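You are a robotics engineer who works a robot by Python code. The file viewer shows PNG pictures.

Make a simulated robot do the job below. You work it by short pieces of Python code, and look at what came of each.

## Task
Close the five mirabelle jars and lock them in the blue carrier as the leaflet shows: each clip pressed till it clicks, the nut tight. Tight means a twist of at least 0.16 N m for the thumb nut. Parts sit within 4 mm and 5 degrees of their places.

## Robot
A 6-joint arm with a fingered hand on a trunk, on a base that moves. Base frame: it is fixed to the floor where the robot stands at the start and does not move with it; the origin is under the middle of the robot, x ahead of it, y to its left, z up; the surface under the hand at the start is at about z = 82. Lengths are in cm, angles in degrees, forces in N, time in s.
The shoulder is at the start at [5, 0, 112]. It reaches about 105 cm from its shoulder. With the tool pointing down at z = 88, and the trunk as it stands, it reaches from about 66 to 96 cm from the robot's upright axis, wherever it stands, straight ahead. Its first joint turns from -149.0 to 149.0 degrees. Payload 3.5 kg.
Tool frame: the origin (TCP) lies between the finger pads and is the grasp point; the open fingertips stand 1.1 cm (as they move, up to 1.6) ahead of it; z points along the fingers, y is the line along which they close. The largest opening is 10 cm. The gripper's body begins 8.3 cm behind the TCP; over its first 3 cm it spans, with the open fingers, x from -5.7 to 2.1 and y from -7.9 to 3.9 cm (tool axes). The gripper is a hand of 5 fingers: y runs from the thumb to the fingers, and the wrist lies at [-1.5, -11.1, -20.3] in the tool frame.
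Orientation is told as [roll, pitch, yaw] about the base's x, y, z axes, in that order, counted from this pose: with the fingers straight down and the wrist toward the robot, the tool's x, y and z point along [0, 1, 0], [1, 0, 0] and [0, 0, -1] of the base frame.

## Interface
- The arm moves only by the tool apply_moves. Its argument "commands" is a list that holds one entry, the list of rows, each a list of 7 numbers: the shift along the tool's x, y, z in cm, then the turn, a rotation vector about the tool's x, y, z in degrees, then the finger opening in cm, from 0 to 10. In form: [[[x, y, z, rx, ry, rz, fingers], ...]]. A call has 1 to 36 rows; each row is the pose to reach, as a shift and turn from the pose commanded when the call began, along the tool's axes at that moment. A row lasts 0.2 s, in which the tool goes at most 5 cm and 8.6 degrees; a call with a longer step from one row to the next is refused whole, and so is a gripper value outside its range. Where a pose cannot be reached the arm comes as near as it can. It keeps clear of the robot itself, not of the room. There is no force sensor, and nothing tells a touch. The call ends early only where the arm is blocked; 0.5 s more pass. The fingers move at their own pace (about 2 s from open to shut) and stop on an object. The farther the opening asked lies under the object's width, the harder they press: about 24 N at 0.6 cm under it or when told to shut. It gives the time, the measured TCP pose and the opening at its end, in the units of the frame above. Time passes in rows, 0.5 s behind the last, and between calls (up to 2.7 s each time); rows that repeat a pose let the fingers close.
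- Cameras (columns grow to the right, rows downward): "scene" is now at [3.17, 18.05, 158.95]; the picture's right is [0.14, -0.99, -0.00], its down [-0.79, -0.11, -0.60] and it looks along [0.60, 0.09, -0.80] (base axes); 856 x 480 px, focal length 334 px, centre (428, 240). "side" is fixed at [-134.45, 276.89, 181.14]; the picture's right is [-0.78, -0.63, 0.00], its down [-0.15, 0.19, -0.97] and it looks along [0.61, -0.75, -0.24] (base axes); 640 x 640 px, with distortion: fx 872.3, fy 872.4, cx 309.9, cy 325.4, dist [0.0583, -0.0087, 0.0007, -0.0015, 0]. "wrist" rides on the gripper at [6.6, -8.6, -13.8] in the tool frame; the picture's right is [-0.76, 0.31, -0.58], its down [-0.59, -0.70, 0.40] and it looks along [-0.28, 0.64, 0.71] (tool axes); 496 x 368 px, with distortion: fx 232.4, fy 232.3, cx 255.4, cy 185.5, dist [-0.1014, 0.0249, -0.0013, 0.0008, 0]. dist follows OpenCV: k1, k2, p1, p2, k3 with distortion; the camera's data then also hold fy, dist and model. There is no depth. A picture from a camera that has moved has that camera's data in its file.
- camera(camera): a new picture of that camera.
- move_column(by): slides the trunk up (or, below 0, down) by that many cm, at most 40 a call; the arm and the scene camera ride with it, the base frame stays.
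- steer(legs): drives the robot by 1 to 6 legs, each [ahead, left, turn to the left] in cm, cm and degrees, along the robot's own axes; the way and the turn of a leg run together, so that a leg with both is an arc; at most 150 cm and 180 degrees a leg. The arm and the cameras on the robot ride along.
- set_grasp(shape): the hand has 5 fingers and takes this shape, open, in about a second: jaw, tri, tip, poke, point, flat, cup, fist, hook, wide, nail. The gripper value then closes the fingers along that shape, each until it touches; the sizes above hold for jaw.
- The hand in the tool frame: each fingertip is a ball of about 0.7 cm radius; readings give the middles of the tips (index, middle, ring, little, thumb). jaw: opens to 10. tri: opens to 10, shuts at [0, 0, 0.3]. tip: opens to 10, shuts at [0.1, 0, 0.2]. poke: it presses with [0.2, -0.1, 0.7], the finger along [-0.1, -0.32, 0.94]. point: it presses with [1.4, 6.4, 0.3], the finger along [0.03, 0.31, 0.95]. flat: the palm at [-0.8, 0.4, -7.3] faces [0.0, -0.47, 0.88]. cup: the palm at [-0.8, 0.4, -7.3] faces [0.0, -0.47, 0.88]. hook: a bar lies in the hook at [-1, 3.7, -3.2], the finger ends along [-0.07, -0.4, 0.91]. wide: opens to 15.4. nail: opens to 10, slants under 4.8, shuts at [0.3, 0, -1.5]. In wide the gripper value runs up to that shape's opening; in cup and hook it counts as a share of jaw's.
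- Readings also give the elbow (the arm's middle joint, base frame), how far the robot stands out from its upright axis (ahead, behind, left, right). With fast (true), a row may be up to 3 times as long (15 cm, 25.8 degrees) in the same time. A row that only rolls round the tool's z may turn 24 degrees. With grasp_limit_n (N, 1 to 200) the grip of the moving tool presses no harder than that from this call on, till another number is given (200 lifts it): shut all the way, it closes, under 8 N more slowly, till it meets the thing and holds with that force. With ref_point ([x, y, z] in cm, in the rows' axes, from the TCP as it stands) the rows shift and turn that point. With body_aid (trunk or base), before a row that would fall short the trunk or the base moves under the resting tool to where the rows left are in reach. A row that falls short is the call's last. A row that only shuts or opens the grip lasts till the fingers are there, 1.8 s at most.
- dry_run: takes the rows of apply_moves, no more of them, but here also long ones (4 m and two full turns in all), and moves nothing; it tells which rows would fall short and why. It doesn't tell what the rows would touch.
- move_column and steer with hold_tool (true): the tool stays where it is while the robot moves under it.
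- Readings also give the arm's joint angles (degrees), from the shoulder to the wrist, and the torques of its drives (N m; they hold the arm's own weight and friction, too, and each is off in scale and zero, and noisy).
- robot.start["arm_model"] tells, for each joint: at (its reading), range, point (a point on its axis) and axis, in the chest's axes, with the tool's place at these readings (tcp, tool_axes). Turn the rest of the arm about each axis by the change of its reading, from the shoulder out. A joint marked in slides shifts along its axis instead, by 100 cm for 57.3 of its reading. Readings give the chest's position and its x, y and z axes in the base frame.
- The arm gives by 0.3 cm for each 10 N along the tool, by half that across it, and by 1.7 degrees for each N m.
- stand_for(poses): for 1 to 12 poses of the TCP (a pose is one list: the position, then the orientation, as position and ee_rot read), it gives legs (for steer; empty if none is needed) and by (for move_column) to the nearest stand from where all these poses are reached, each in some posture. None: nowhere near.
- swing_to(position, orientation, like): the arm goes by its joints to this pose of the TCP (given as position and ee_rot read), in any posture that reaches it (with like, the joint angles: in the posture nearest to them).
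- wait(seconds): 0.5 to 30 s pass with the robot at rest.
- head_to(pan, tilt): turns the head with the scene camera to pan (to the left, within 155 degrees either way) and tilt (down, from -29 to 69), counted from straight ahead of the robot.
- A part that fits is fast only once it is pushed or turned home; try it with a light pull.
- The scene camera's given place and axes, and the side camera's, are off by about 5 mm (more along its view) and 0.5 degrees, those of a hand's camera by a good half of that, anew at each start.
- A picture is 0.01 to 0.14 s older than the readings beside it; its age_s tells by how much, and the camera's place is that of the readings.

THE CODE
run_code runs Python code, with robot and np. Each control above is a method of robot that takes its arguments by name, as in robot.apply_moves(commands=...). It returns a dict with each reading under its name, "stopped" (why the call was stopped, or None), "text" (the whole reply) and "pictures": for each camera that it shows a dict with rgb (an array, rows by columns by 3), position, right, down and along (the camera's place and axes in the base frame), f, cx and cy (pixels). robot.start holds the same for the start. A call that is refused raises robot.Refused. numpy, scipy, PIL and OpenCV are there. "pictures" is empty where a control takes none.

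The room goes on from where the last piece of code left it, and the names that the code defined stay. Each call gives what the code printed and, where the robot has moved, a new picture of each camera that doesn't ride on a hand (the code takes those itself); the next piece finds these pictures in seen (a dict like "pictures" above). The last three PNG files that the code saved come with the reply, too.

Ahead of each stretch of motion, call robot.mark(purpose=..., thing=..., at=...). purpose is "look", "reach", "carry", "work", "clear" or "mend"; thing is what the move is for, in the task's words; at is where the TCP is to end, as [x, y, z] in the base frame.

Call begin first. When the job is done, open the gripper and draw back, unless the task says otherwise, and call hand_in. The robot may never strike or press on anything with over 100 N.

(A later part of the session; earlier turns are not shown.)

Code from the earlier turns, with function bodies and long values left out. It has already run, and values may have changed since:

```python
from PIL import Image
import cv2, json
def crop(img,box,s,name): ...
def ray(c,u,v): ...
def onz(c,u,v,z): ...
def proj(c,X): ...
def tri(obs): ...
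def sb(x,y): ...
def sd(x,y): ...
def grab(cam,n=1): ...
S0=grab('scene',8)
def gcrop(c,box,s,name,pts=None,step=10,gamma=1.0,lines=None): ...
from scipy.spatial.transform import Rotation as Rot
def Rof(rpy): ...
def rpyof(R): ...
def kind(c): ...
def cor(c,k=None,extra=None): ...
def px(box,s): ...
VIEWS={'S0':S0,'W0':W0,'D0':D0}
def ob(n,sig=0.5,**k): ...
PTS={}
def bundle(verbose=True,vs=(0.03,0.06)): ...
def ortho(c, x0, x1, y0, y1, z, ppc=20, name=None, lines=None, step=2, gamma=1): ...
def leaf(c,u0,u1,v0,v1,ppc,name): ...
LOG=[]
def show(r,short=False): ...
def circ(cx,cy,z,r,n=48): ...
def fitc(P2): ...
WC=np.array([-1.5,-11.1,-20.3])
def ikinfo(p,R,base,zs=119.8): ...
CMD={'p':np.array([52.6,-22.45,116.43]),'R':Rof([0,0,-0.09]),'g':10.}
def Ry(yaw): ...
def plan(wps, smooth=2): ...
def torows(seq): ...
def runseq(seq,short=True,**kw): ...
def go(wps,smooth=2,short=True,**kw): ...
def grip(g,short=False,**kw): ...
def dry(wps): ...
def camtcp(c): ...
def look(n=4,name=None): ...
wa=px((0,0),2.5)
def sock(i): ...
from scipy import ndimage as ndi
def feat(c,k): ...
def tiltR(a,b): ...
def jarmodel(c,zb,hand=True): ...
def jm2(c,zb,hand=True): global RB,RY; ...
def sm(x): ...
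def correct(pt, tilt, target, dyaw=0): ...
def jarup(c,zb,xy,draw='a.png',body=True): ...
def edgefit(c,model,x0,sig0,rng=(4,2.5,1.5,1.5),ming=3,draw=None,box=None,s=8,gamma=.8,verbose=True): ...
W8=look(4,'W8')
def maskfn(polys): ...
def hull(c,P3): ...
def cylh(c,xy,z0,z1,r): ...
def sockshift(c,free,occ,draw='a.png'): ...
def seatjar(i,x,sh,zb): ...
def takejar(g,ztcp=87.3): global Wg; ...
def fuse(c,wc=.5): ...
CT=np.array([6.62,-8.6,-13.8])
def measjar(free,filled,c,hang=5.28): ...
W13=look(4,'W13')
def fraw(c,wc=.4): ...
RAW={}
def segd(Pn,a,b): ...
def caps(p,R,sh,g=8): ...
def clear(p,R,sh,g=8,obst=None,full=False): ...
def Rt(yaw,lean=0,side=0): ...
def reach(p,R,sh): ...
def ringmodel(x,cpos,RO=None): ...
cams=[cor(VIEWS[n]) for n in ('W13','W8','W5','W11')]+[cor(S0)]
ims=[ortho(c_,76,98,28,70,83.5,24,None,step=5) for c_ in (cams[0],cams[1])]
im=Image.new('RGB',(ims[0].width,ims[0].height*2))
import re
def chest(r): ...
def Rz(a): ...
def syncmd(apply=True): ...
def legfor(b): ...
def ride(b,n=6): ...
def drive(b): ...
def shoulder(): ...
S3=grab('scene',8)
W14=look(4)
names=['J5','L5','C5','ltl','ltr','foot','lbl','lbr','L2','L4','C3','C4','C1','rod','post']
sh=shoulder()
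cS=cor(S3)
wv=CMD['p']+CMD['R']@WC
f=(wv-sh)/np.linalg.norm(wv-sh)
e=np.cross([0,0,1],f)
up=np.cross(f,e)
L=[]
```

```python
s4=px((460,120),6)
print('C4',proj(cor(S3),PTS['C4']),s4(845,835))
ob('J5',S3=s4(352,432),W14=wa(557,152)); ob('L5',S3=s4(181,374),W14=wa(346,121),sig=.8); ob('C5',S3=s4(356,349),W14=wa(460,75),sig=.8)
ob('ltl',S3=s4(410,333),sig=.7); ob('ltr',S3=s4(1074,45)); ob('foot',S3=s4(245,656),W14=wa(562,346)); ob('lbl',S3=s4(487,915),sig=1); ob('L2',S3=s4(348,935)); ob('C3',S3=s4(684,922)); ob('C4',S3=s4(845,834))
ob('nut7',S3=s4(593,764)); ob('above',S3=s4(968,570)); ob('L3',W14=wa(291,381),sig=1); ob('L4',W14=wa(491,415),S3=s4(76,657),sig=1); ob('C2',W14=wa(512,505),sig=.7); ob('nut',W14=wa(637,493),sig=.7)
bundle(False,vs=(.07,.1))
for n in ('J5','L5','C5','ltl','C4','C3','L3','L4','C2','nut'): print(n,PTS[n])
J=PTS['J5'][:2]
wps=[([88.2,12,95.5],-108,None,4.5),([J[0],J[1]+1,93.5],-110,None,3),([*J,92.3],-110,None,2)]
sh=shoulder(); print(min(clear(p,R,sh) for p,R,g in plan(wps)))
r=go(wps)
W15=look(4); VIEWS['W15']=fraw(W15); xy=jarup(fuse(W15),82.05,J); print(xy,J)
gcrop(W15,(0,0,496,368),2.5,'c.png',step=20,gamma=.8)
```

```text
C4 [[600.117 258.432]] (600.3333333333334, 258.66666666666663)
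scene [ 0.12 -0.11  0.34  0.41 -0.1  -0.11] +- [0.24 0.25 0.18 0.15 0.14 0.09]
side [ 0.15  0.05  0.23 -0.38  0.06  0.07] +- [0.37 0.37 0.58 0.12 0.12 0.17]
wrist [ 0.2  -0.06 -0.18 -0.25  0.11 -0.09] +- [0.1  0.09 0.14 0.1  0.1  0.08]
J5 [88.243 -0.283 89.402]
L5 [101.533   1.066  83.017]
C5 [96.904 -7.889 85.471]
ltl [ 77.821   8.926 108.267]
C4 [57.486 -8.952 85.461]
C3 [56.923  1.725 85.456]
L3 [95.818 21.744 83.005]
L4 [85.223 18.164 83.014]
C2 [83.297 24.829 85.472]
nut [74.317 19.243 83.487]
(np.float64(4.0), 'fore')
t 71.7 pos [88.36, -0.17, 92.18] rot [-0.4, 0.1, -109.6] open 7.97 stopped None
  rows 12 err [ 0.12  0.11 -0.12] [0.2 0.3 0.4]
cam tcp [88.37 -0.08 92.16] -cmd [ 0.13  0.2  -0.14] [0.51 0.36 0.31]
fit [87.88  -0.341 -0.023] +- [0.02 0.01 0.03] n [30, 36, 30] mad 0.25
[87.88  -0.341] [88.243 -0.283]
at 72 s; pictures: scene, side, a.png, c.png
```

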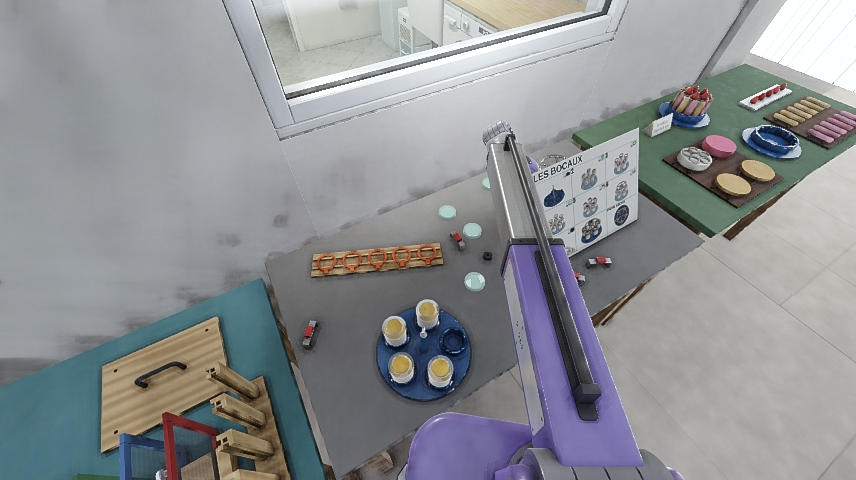

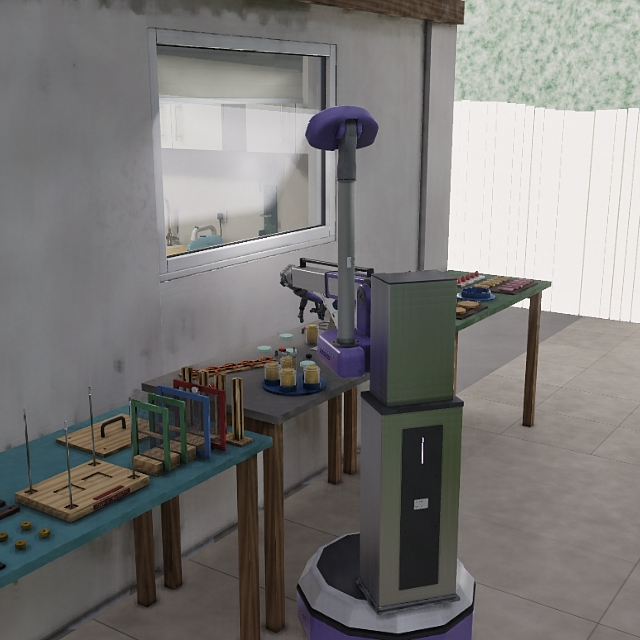

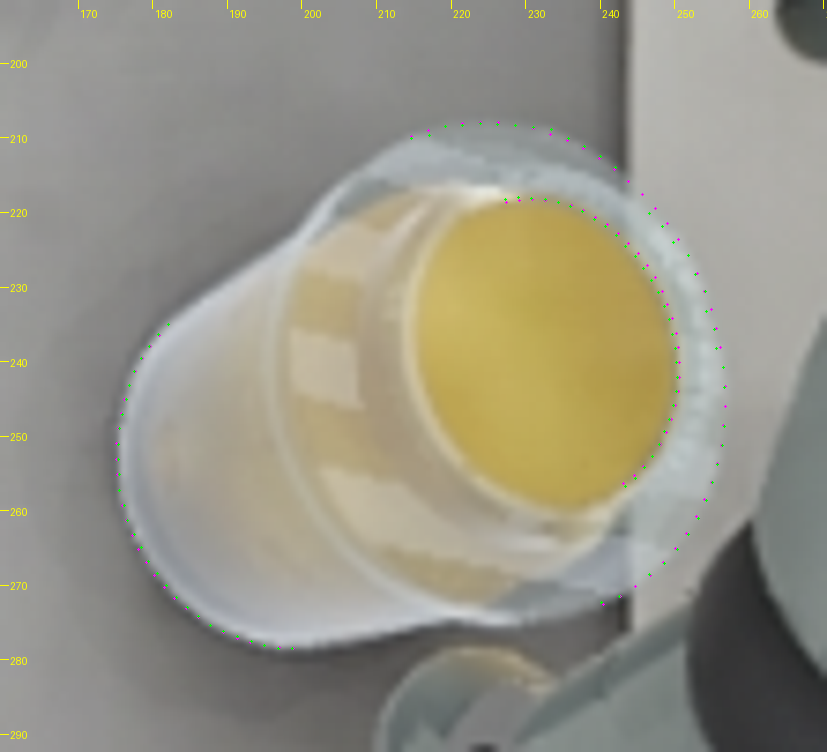

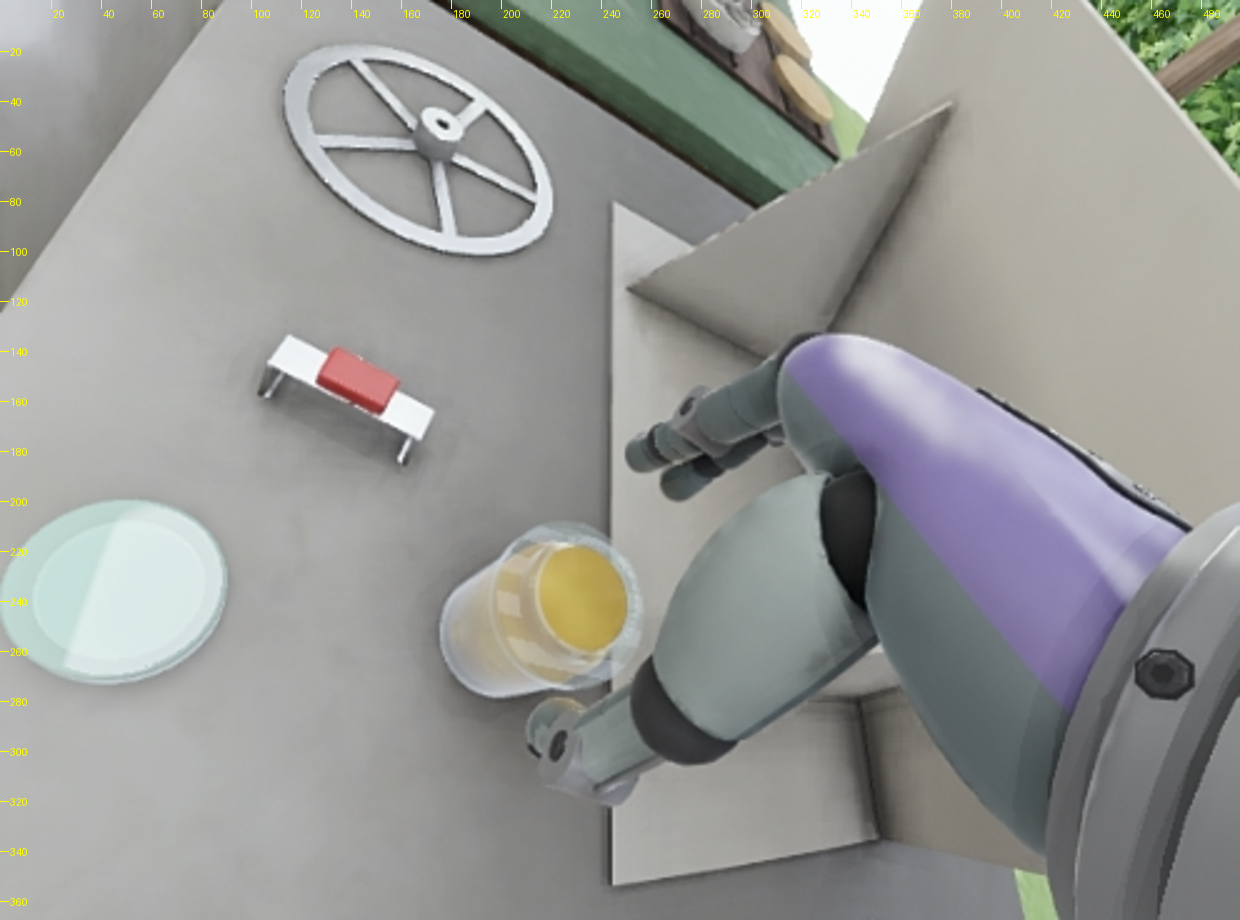

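```python
def nudge(dp=(0,0,0),dr=(0,0,0)):
    CMD['p']=CMD['p']+np.array(dp); CMD['R']=Rot.from_rotvec(np.radians(dr)).as_matrix()@CMD['R']
nudge((.1,.13,-.05),(.2,.2,.33))
g=np.array([87.97,-0.33])
go([([*g,87.3],-110,None,2.0)],smooth=1); r=grip(0,grasp_limit_n=16)
Wg=look(3); cc=fuse(Wg); xg=edgefit(cc,jarmodel(cc,82.05),[*g,0,0,0],[1,1,5,5,.03],rng=(2.5,1.5,1.5,1.2),draw='a.png')
assert 4.2<r['opening']<6 and np.linalg.norm(xg[:2]-g)<.6
s=sock(1)
robot.mark(purpose='carry',thing='fifth mirabelle jar',at=[s[0],s[1],88.2])
wps=[([*g,92],None,None,2.2),([88.3,8,94],-108,None,3.5),([87,20,95.5],-90,None,4.5)]
sh=shoulder(); print(min(clear(p,R,sh,5.4) for p,R,g_ in plan(wps)))
r=go(wps)
for p,R,sh in ride([17.5,-7.3,28]): print(p.round(1),rpyof(R).round(0),clear(p,R,sh,5.4))
```

```text
t 72.9 pos [87.86, -0.26, 87.1] rot [0.0, 0.1, -110.2] open 7.97 stopped None
  rows 4 err [-0.11  0.07 -0.2 ] [ 0.1 -0.  -0.2]
t 75.1 pos [87.84, -0.23, 87.1] rot [0.0, 0.2, -110.1] open 4.55 stopped None
 tips [[0.88, 2.84, 0.37], [-0.91, 2.82, 0.4], [-2.25, -1.73, -4.81], [-3.06, -1.78, -5.64], [0.02, -3.25, 0.3]]
 q [-7.9, 81.1, 0.0, 17.4, -37.3, -79.1, 90.5] tau [-0.05, 18.65, -0.74, -3.87, -0.36, -0.19, 0.28]
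 base [16.57, 47.61, -34.0] chest [16.85, 47.71, 119.83] -34.26
  rows 1 err [-0.13  0.1  -0.2 ] [ 0.2 -0.1 -0.1]
cam tcp [87.91 -0.21 87.21] -cmd [-0.06  0.12 -0.09] [ 0.2   0.   -0.15]
fit [87.861 -0.305 -0.496  0.158  0.004] +- [0.02 0.02 0.2  0.16 0.03] n [24, 36, 0, 14] mad 0.13
(np.float64(2.2), 'fore')
t 78.0 pos [87.06, 20.11, 95.5] rot [0.1, -0.3, -90.4] open 4.38 stopped None
  rows 10 err [0.06 0.11 0.  ] [-0.3 -0.1 -0.4]
[87.  20.  95.5] [  0.   0. -90.] (np.float64(8.7), 'palm')
[86.6 25.2 95.5] [  0.   0. -78.] (np.float64(12.1), 'wall_cam')
[85.  30.3 95.5] [  0.   0. -65.] (np.float64(15.9), 'wall_cam')
[82.4 34.8 95.5] [  0.   0. -53.] (np.float64(19.1), 'wall_fing')
[78.9 38.7 95.5] [  0.   0. -40.] (np.float64(21.5), 'wall_fing')
[74.6 41.8 95.5] [  0.   0. -28.] (np.float64(24.9), 'wall_fing')
at 78 s; pictures: scene, side, a.png
```

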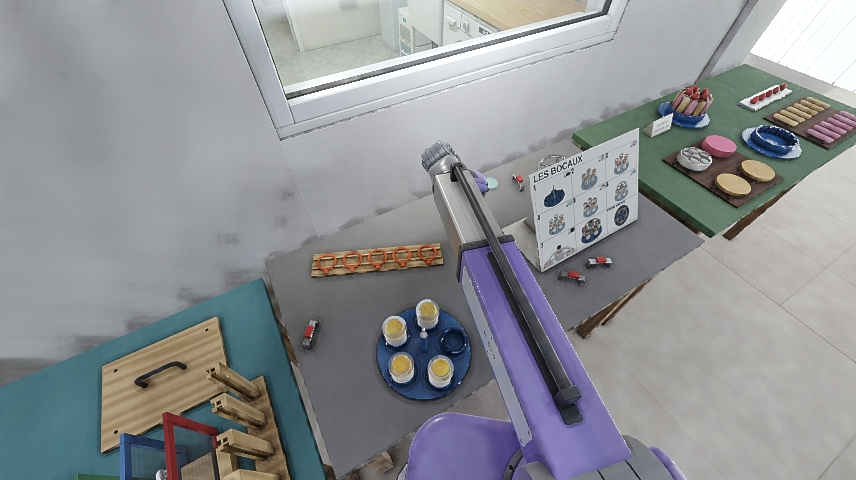

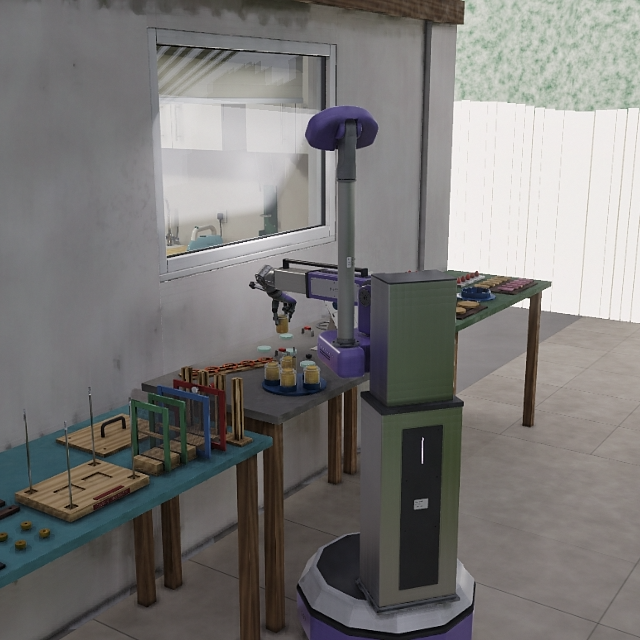

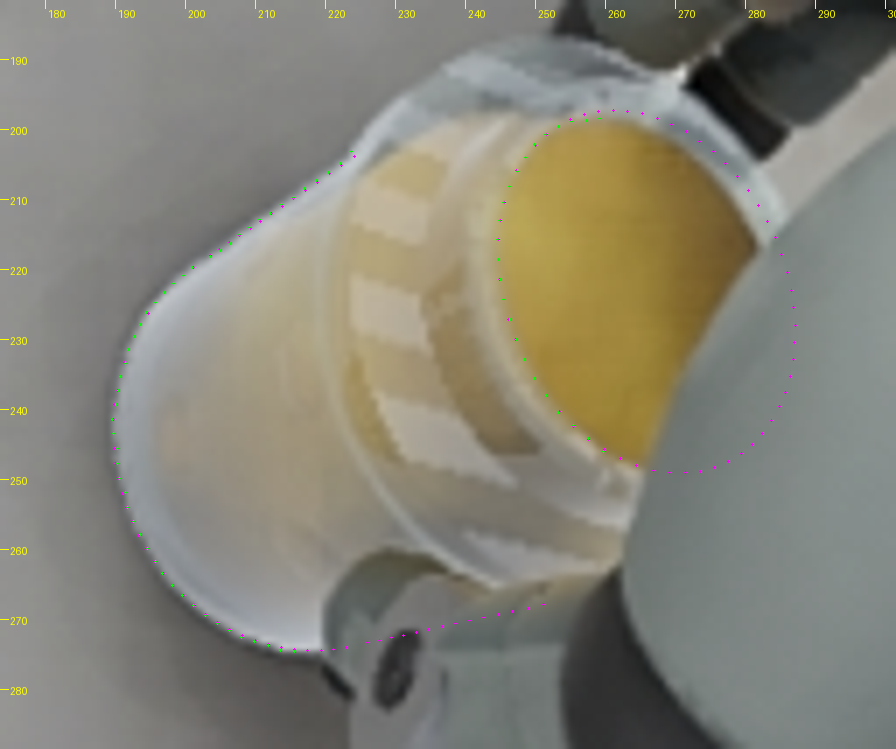

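```python
def syncmd(apply=True):
    tips=np.array(LOG[-1]['fingertips']); X=[];Y=[]
    ds=[[0,0,0],[12.03,0,-2.02],[-12.06,0,-1.04],[0,12.01,-2.07],[0,-12.04,-1.01],[0.02,.03,-12.05],[6.07,6.05,-3.03],[-6.02,-6.08,-3.06],[6.04,-6.01,-8.03],[-6.09,6.03,-8.08]]
    for d in ds:
        t=robot.dry_run(commands=[[d+[0,0,0,float(CMD['g'])]]])['text']
        if 'every row is in reach' not in t: continue
        Y.append(np.mean(json.loads(re.search(r'\(base frame\): (\[\[.*?\]\])',t).group(1)),0)); X.append(d)
    X=np.array(X,float);Y=np.array(Y); Rr=Rot.align_vectors(Y-Y.mean(0),X-X.mean(0))[0].as_matrix(); p=Y.mean(0)-Rr@(X.mean(0)+tips.mean(0))
    print('sync: dp',(p-CMD['p']).round(2),'dR',np.degrees(Rot.from_matrix(Rr@CMD['R'].T).as_rotvec()).round(2),len(X))
    if apply and len(X)>=5: CMD['p']=p; CMD['R']=Rr
    return p
syncmd()
r=drive([19.8,-7.7,26])
sh=shoulder(); print(sh)
s=sock(1)
wps=[([66,35,93.5],-20,None,4.5),([57,38.5,92.5],-14,None,4),([s[0],s[1],91.8],-14,None,2.5)]
print([np.round(reach(p,R,sh),0).tolist() for p,R,g_ in plan(wps)])
```

```text
sync: dp [ 0.04 -0.09 -0.04] dR [ 0.1  -0.08 -0.33] 10
t 81.2 pos [78.69, 39.88, 95.7] rot [0.1, -0.1, -30.0] open 4.32 stopped None
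 tips [[0.88, 2.84, 0.37], [-0.83, 2.75, 0.4], [-2.34, -1.94, -5.56], [-3.24, -1.73, -6.27], [0.02, -3.25, 0.3]]
 q [-22.2, 86.6, 0.0, 10.4, -36.9, -80.1, 82.7] tau [0.19, 17.49, -0.62, -1.06, -0.58, 0.02, 0.26]
 base [19.32, -7.4, 26.3] chest [19.72, -7.27, 119.72] 26.05
 leg [  7.1 -57.7  60.3] cmd [78.57 39.83 95.46] [  0.1   0.1 -30. ]
sync: dp [0.05 0.15 0.07] dR [ 0.02 -0.33  0.02] 10
[ 24.212  -5.074 119.72 ]
[[65.0, 80.0], [62.0, 78.0], [57.0, 77.0], [54.0, 76.0], [52.0, 76.0], [51.0, 76.0], [51.0, 77.0], [52.0, 78.0], [52.0, 78.0]]
at 81 s; pictures: scene, side
```

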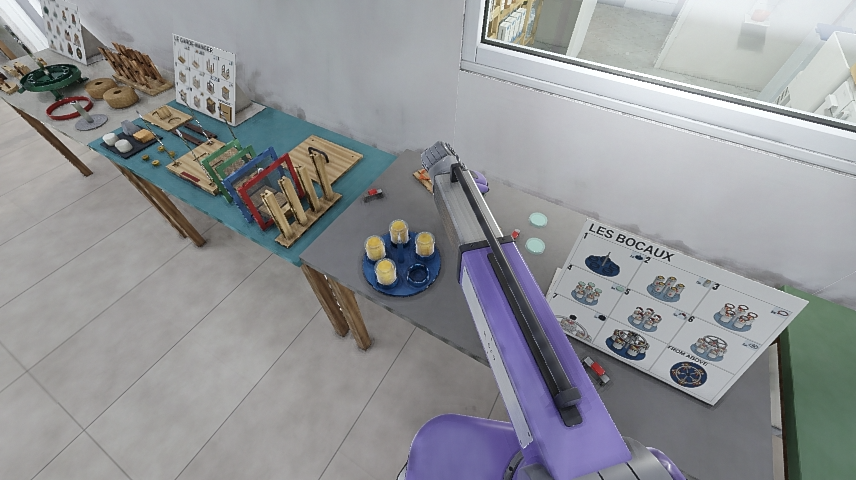

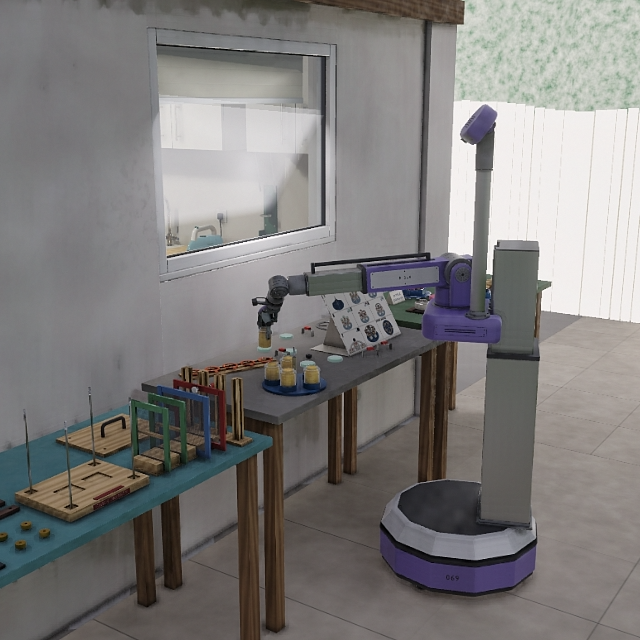

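```python
r=go(wps)
x,sh_,zb=measjar([1],[0,2,3,4],look(4,'W16'),hang=5.13); print(s,zb); RAW['W16']=VIEWS['W16']; VIEWS['W16']=fraw(RAW['W16'])
gcrop(RAW['W16'],(0,0,496,368),2.5,'c.png',step=20,gamma=.8)
```

```text
t 83.7 pos [55.03, 41.61, 91.75] rot [0.1, -0.1, -14.3] open 4.31 stopped None
  rows 9 err [-0.05  0.11 -0.05] [ 0.1 -0.1 -0.3]
cam tcp [54.95 41.58 91.8 ] -cmd [-0.13  0.08 -0.  ] [ 0.01 -0.1  -0.35]
fit [55.184 41.739  1.815 -2.068  0.019] +- [0.02 0.02 0.19 0.2  0.05] n [24, 38, 0, 14] mad 0.14
fit [ 0.113 -0.03  -0.016] +- [0.03 0.03 0.09] n [20, 18] mad 0.22
[55.085 41.496] 86.65616614598945
at 84 s; pictures: scene, side, a.png, b.png, c.png
```

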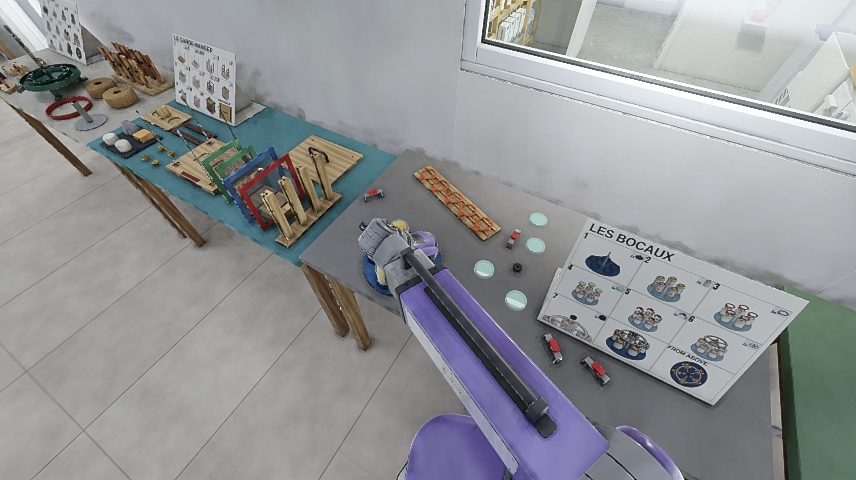

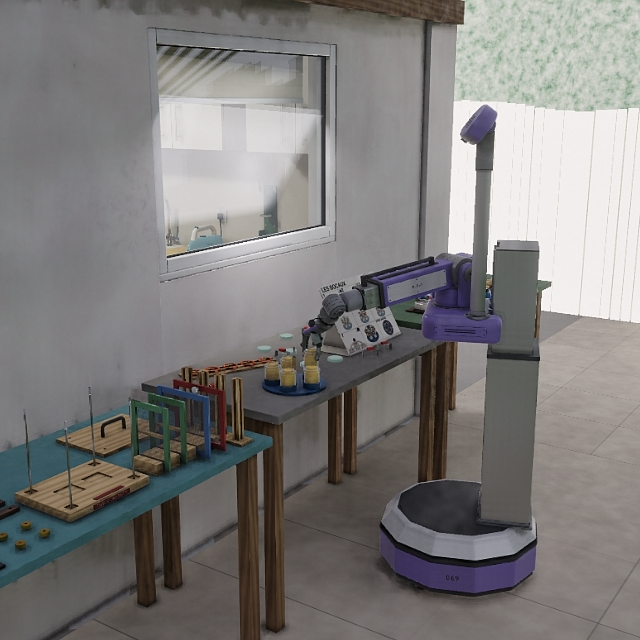

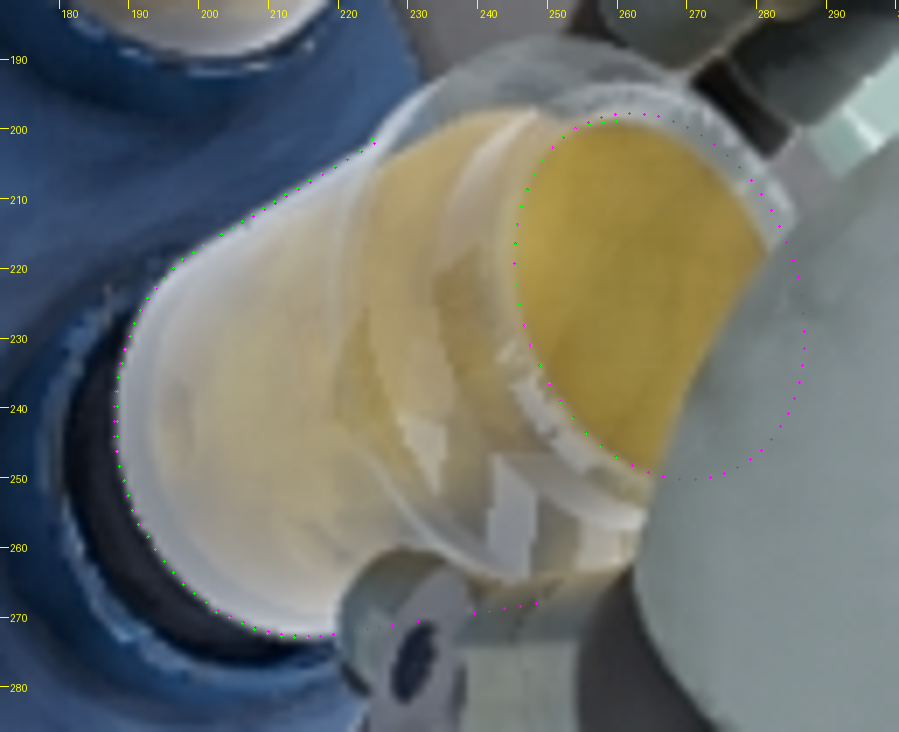

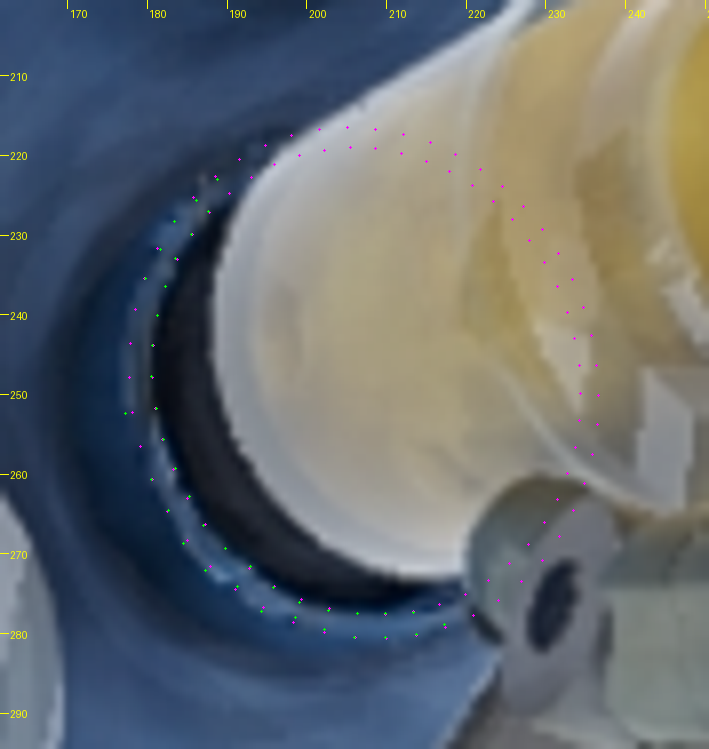

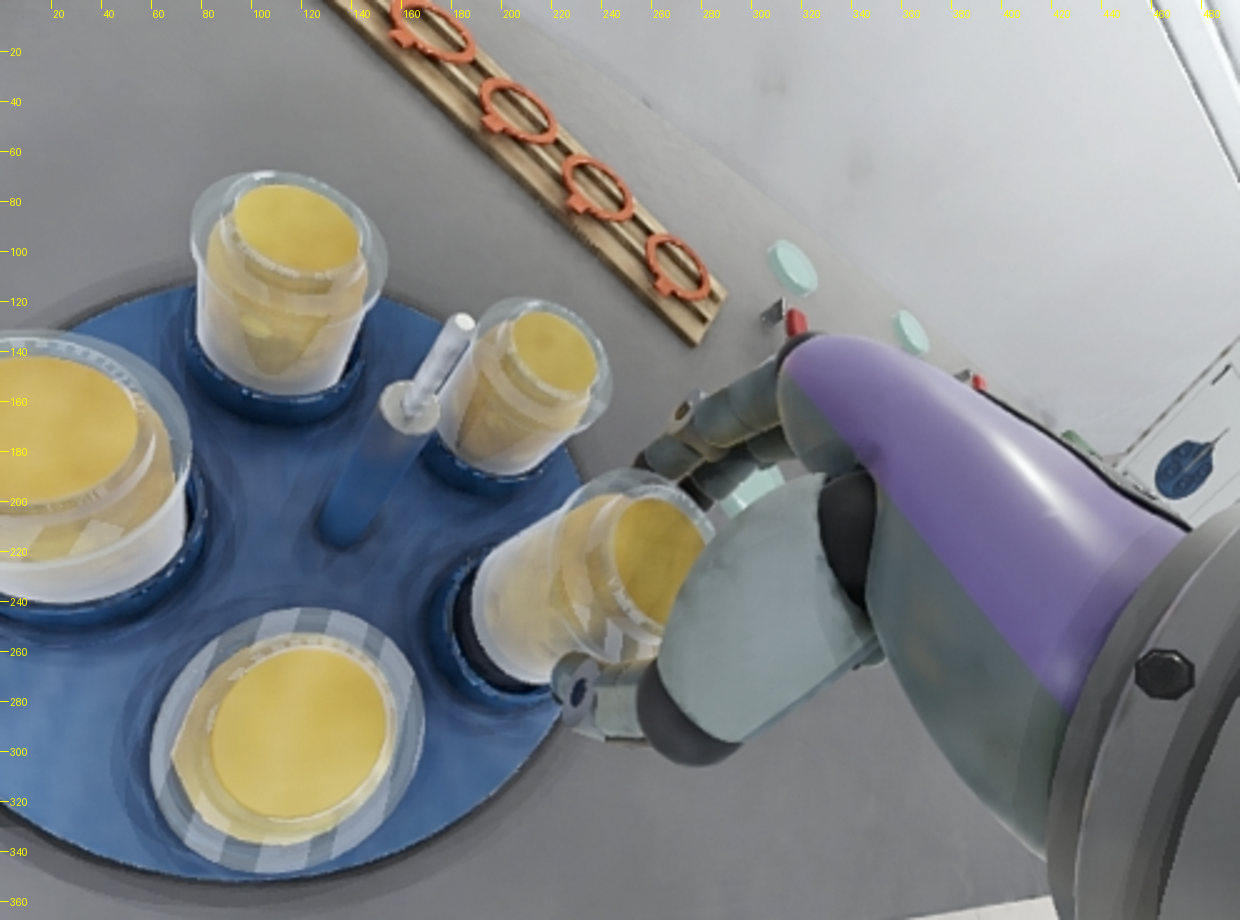

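```python
r=seatjar(1,x,sh_*0.8,zb)
```

```text
t 85.5 pos [55.29, 41.43, 88.16] rot [-2.1, 1.0, -14.0] open 4.32 stopped None
 tips [[0.74, 3.0, 0.37], [-0.91, 2.65, 0.37], [-2.34, -1.94, -5.56], [-3.24, -1.73, -6.27], [0.09, -3.27, 0.31]]
 q [-40.9, 78.1, 0.0, 3.2, -36.8, -76.7, 88.5] tau [0.04, 11.3, -1.05, -4.3, -0.08, -0.11, 0.21]
 base [19.3, -7.35, 26.2] chest [19.56, -7.17, 119.88] 26.0
  rows 7 err [0.05 0.01 0.25] [-0.3 -0.3  0. ]
cam tcp [55.12 41.35 88.12] -cmd [-0.12 -0.06  0.2 ] [-0.26 -0.11 -0.01]
at 86 s; pictures: scene, side, a.png
```

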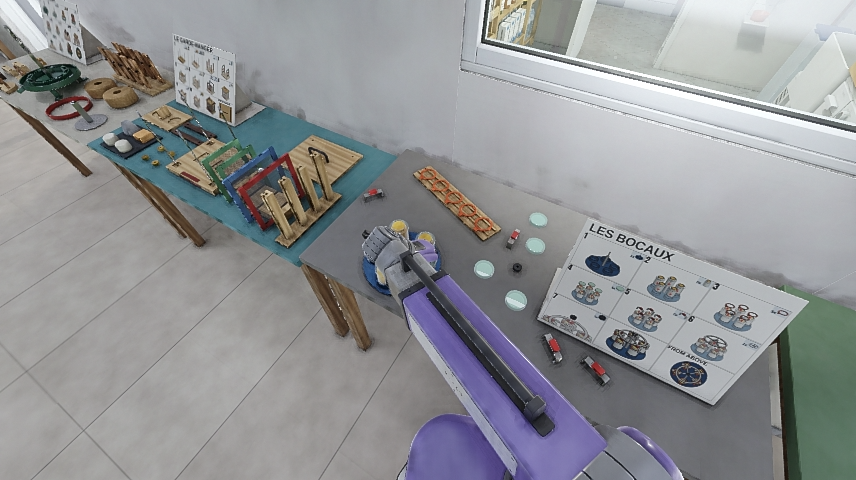

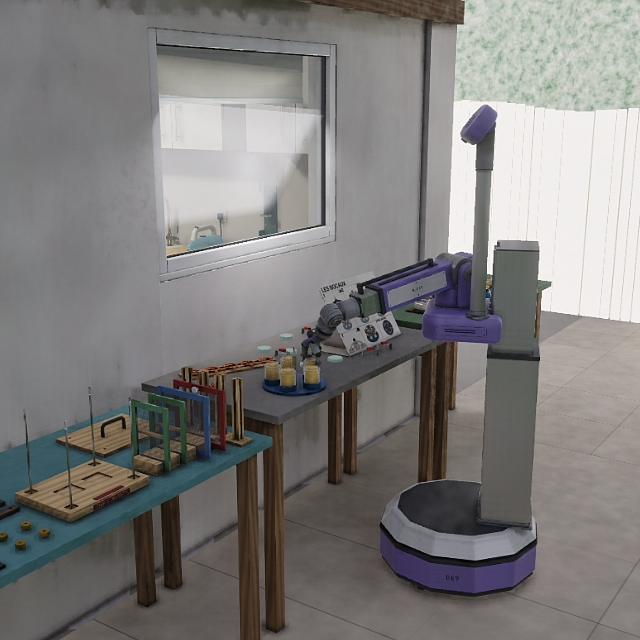

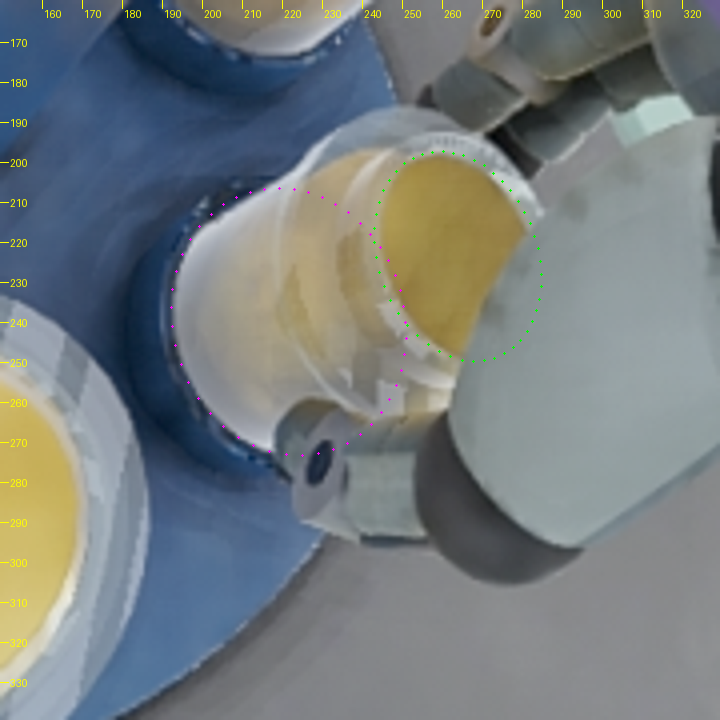

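```python
robot.mark(purpose='clear',thing='fifth mirabelle jar',at=[55.3,41.4,93])
r=grip(7.4,short=True)
RY0=-19.5; ud=np.array([np.cos(np.radians(RY0)),np.sin(np.radians(RY0))])
R5=np.array([83.1,35.25]); g=R5-0.6*ud
robot.mark(purpose='reach',thing='first rubber ring',at=[*g,83.8])
p=CMD['p']
r=go([([p[0],p[1],93],-14,None,3),([59,39,94.5],-15,8.4,4),([76,36.5,92],RY0,None,4.5),([*g,89],RY0,None,3.5),([*g,87],RY0,None,2.5)],short=False)
W17=look(6); RAW['W17']=W17; VIEWS['W17']=fraw(W17)
gcrop(W17,(0,0,496,368),2.5,'a.png',step=20,gamma=.8)
gcrop(W17,(140,160,300,310),7,'b.png',gamma=.8)
S4=grab('scene',8); VIEWS['S4']=S4
```

```text
t 87.3 pos [55.19, 41.36, 87.98] rot [-2.1, 1.0, -14.0] open 7.4 stopped None
  rows 1 err [-0.05 -0.06  0.07] [-0.3 -0.3  0. ]
t 90.7 pos [82.42, 35.43, 87.07] rot [0.0, -0.1, -19.2] open 8.46 stopped None
 tips [[0.86, 4.77, 0.22], [-0.82, 4.83, 0.4], [-2.44, -1.65, -4.06], [-3.29, -1.52, -5.01], [0.02, -4.99, 0.37]]
 q [-16.1, 79.0, 0.0, 9.7, -36.0, -64.1, 73.2] tau [0.01, 14.74, -0.86, -4.21, -0.37, -0.08, 0.35]
 base [19.3, -7.35, 26.2] chest [19.63, -7.25, 119.74] 26.0
  rows 12 err [-0.11 -0.02  0.07] [-0.  -0.1  0.3]
cam tcp [82.56 35.44 87.01] -cmd [ 0.02 -0.02  0.01] [-0.18 -0.03  0.2 ]
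at 91 s; pictures: scene, side, a.png, b.png
```

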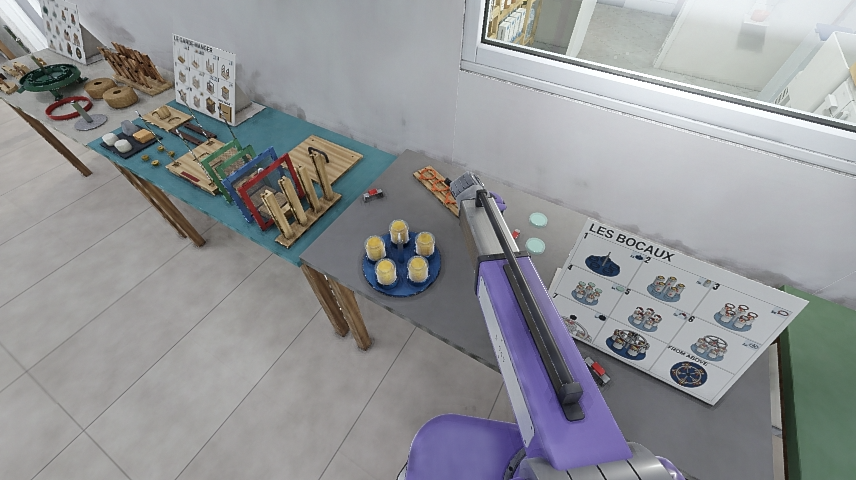

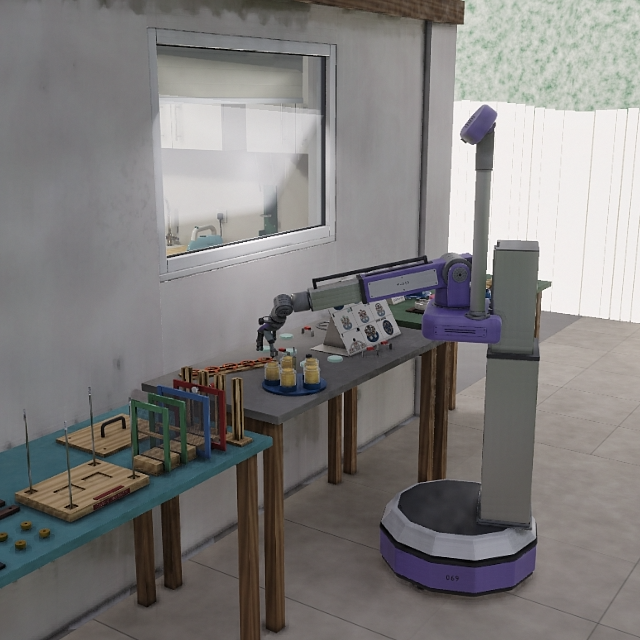

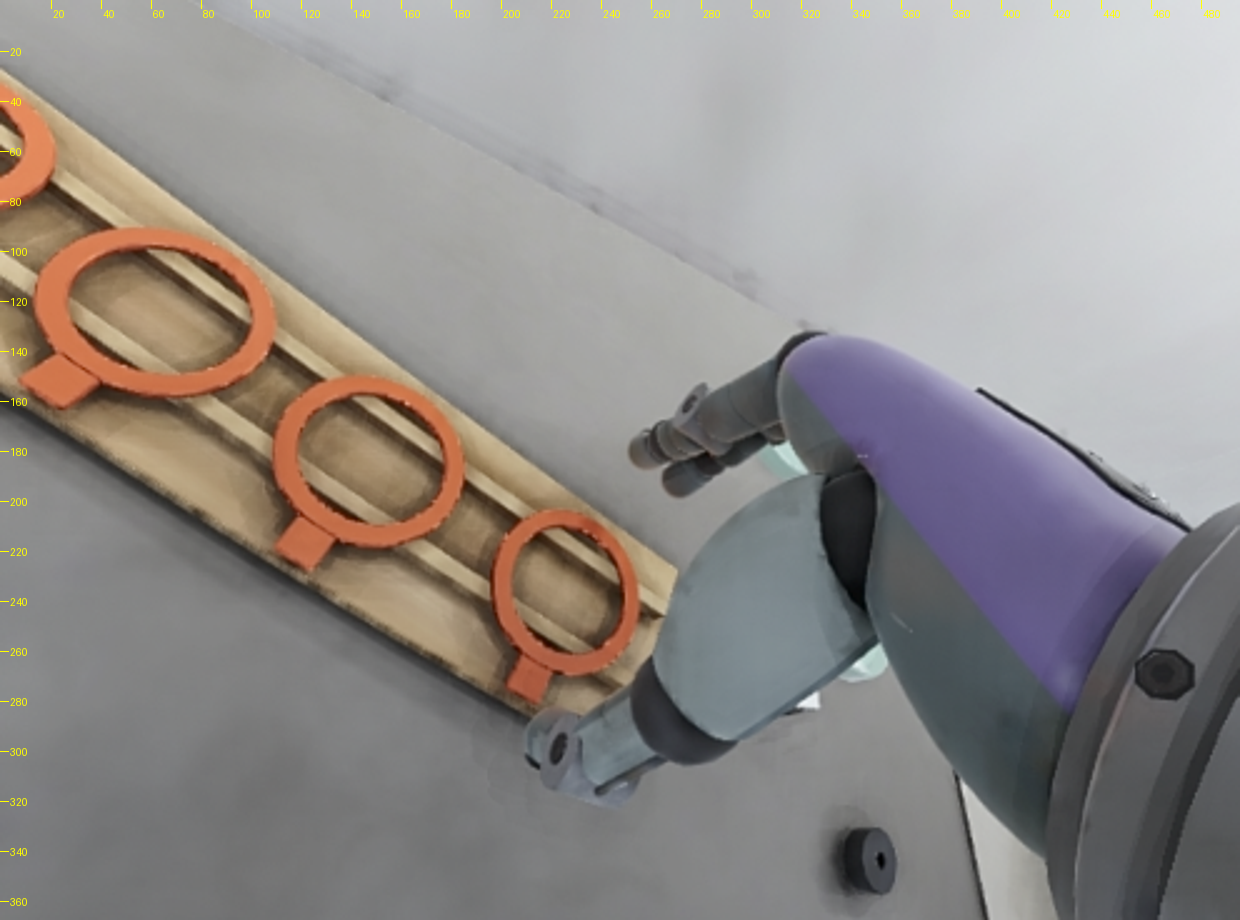

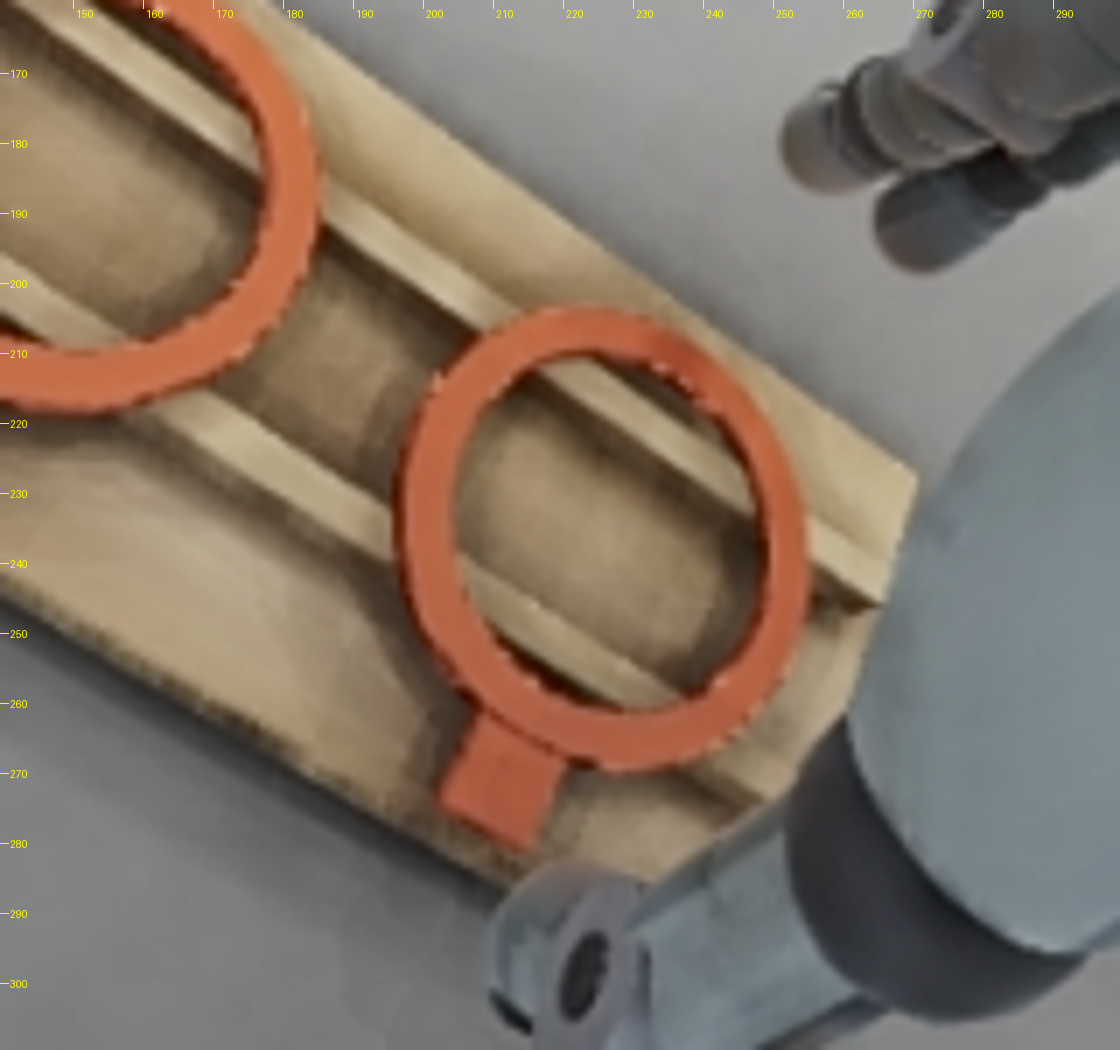

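```python
_feat=feat
def feat(c,k):
    a=c['rgb'].astype(float); R,G,B=a[...,0],a[...,1],a[...,2]
    f={'lum':a.mean(2),'yel':(R+G)/2-B,'red':R-(G+B)/2,'org':R-B,'grn':G-R,'blu':B-R,'rg':R-G,'R':R}[k]
    return ndi.gaussian_filter(f,0.5)
RG=dict(RO=2.85,RI=2.25,TL=4.05,TW=0.6,TZ=-0.08)
def ringcurves(o,yaw,tilt=(0,0),keep=None,P=None):
    P=P or RG; R=tiltR(*tilt)@Rz(yaw); T=lambda Q:np.array(Q,float)@R.T+np.array(o)
    a=np.radians(np.linspace(-162,162,56)); out=[(T(np.stack([P['RO']*np.cos(a),P['RO']*np.sin(a),0*a],1)),'rg',1,T([0,0,0]),keep),(T(circ(0,0,0,P['RI'],50)),'rg',-1,T([0,0,0]),keep)]
    t=np.linspace(.15,.85,7)[:,None]; tc=T([-3.5,0,P['TZ']])
    for A,B in (([-3,P['TW']],[-P['TL'],P['TW']]),([-3,-P['TW']],[-P['TL'],-P['TW']]),([-P['TL'],P['TW']],[-P['TL'],-P['TW']])):
        out.append((T(np.c_[(1-t)*A+t*B,np.full(7,P['TZ'])]),'rg',1,tc,keep))
    return out
def ringfit(c,xy,z,yaw,sz=.02,st=.01,draw=None,keep=None,rng=(5,3,2,1.5)):
    return edgefit(c,lambda x:ringcurves(x[:3],x[3],x[4:6],keep),[*xy,z,yaw,0,0],[1,1,sz,10,st,st],rng=rng,draw=draw)
c17=cor(VIEWS['W17']); c14=cor(VIEWS['W14']); c13=cor(VIEWS['W13']); c8=cor(VIEWS['W8'])
RINGS={5:[83.1,35.25],4:[85.7,42.4],3:[88.2,49.5],2:[90.7,56.5],1:[93.2,63.6]}
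for z in (83.3,83.6):
    print('z',z)
    for nm,c_,ks in (('17',c17,(5,4,3)),('14',c14,(5,4)),('8',c8,(4,3))):
        for k in ks:
            print(nm,k,end=' ')
            def m(x): return ringcurves([x[0],x[1],z],x[2],P=dict(RO=x[3],RI=x[4],TL=x[5],TW=x[6],TZ=-.08))
            edgefit(c_,m,[*RINGS[k],-19.5,2.85,2.25,4.05,.6],[1,1,10,.3,.3,.3,.2],rng=(5,3,2,1.5),draw='a.png' if (nm,k)==('17',5) else None)
```

```text
z 83.3
17 5 fit [ 83.111  35.172 -18.863   2.982   2.283   4.087   0.639] +- [0.01 0.01 0.31 0.01 0.01 0.02 0.02] n [56, 50, 7, 7, 7] mad 0.09
17 4 fit [ 85.7    42.68  -19.249   2.981   2.279   4.115   0.624] +- [0.01 0.01 0.25 0.01 0.01 0.02 0.01] n [56, 50, 7, 7, 7] mad 0.13
17 3 fit [ 88.168  49.693 -19.767   2.981   2.264   4.103   0.647] +- [0.01 0.01 0.23 0.01 0.01 0.02 0.01] n [56, 50, 7, 7, 7] mad 0.11
14 5 fit [ 82.712  35.398 -19.107   2.945   2.249   4.107   0.627] +- [0.01 0.01 0.41 0.01 0.01 0.04 0.02] n [56, 50, 7, 7, 7] mad 0.09
14 4 fit [ 85.28   42.795 -19.001   2.937   2.244   4.05    0.592] +- [0.01 0.02 2.69 0.02 0.01 0.3  0.16] n [35, 33, 0, 7, 0] mad 0.05
8 4 fit [ 86.073  42.335 -18.081   2.996   2.172   4.124   0.639] +- [0.03 0.03 0.68 0.03 0.02 0.07 0.04] n [56, 50, 7, 7, 7] mad 0.16
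8 3 fit [ 88.523  49.335 -18.777   2.993   2.193   4.125   0.648] +- [0.03 0.02 0.55 0.02 0.02 0.08 0.03] n [56, 50, 7, 7, 7] mad 0.13
z 83.6
17 5 fit [ 83.     35.33  -18.857   2.932   2.245   4.018   0.628] +- [0.01 0.01 0.3  0.01 0.01 0.02 0.02] n [56, 50, 7, 7, 7] mad 0.1
17 4 fit [ 85.546  42.71  -19.247   2.931   2.241   4.046   0.613] +- [0.01 0.01 0.25 0.01 0.01 0.02 0.01] n [56, 50, 7, 7, 7] mad 0.13
17 3 fit [ 87.972  49.605 -19.769   2.931   2.226   4.033   0.635] +- [0.01 0.01 0.23 0.01 0.01 0.02 0.01] n [56, 50, 7, 7, 7] mad 0.11
14 5 fit [ 82.808  35.438 -19.107   2.915   2.226   4.066   0.621] +- [0.01 0.01 0.41 0.01 0.01 0.04 0.02] n [56, 50, 7, 7, 7] mad 0.09
14 4 fit [ 85.349  42.757 -19.114   2.906   2.22    4.05    0.592] +- [0.01 0.02 2.69 0.02 0.01 0.3  0.16] n [36, 33, 0, 7, 0] mad 0.05
8 4 fit [ 85.708  42.62  -18.068   2.956   2.144   4.072   0.63 ] +- [0.03 0.02 0.68 0.03 0.02 0.07 0.04] n [56, 50, 7, 7, 7] mad 0.16
8 3 fit [ 88.125  49.527 -18.769   2.953   2.164   4.074   0.64 ] +- [0.02 0.02 0.54 0.02 0.02 0.07 0.03] n [56, 50, 7, 7, 7] mad 0.13
at 91 s; pictures: a.png
```

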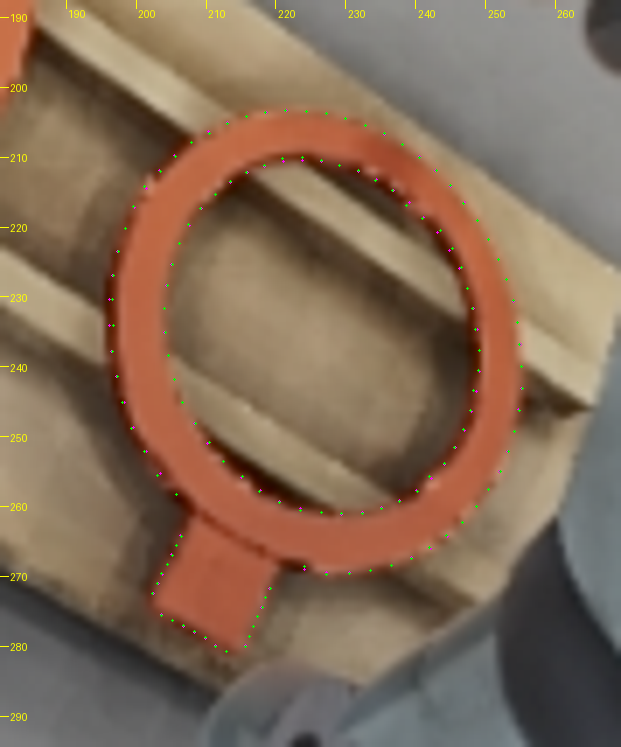

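```python
gcrop(VIEWS['W14'],(140,230,230,320),12,'a.png',gamma=.8)
w17=px((140,160),7); w13=px((0,10),10)
print('board far corner',tri([(c17,*w17(917,471)),(c14,*wa(436,597)),(c13,*w13(1109,318))]))
print('board near corner',tri([(c14,*wa(551,683)),(c13,*w13(1216,688))]))
print('rail',tri([(c17,*w17(880,603)),(c13,*w13(1117,400))]))
ob('nut',W17=wa(881,861),sig=.5)
print(proj(c17,PTS['nut']),wa(881,861))
tips=np.array(W17['rd']['fingertips']); f17=fuse(W17)
gcrop(W17,(190,150,320,320),6,'b.png',gamma=.8,lines=[np.vstack([proj(f17,f17['p']+f17['R']@t)[0]+232.4*.7/np.linalg.norm(t-CT)*circ(0,0,0,1,30)[:,:2] for t in tips[[0,1,4]]])])
```

```text
board far corner (array([85.116, 30.095, 83.048]), [array([0.4, 0.9]), array([-0.4,  0.1]), array([-0.3, -0.3])])
board near corner (array([77.749, 32.654, 83.067]), [array([ 0.1, -0.1]), array([-0.1,  0. ])])
rail (array([82.844, 31.283, 83.626]), [array([-0.4,  0. ]), array([ 0.2, -0.1])])
[[350.733 342.735]] (351.9, 343.9)
at 91 s; pictures: a.png, b.png
```

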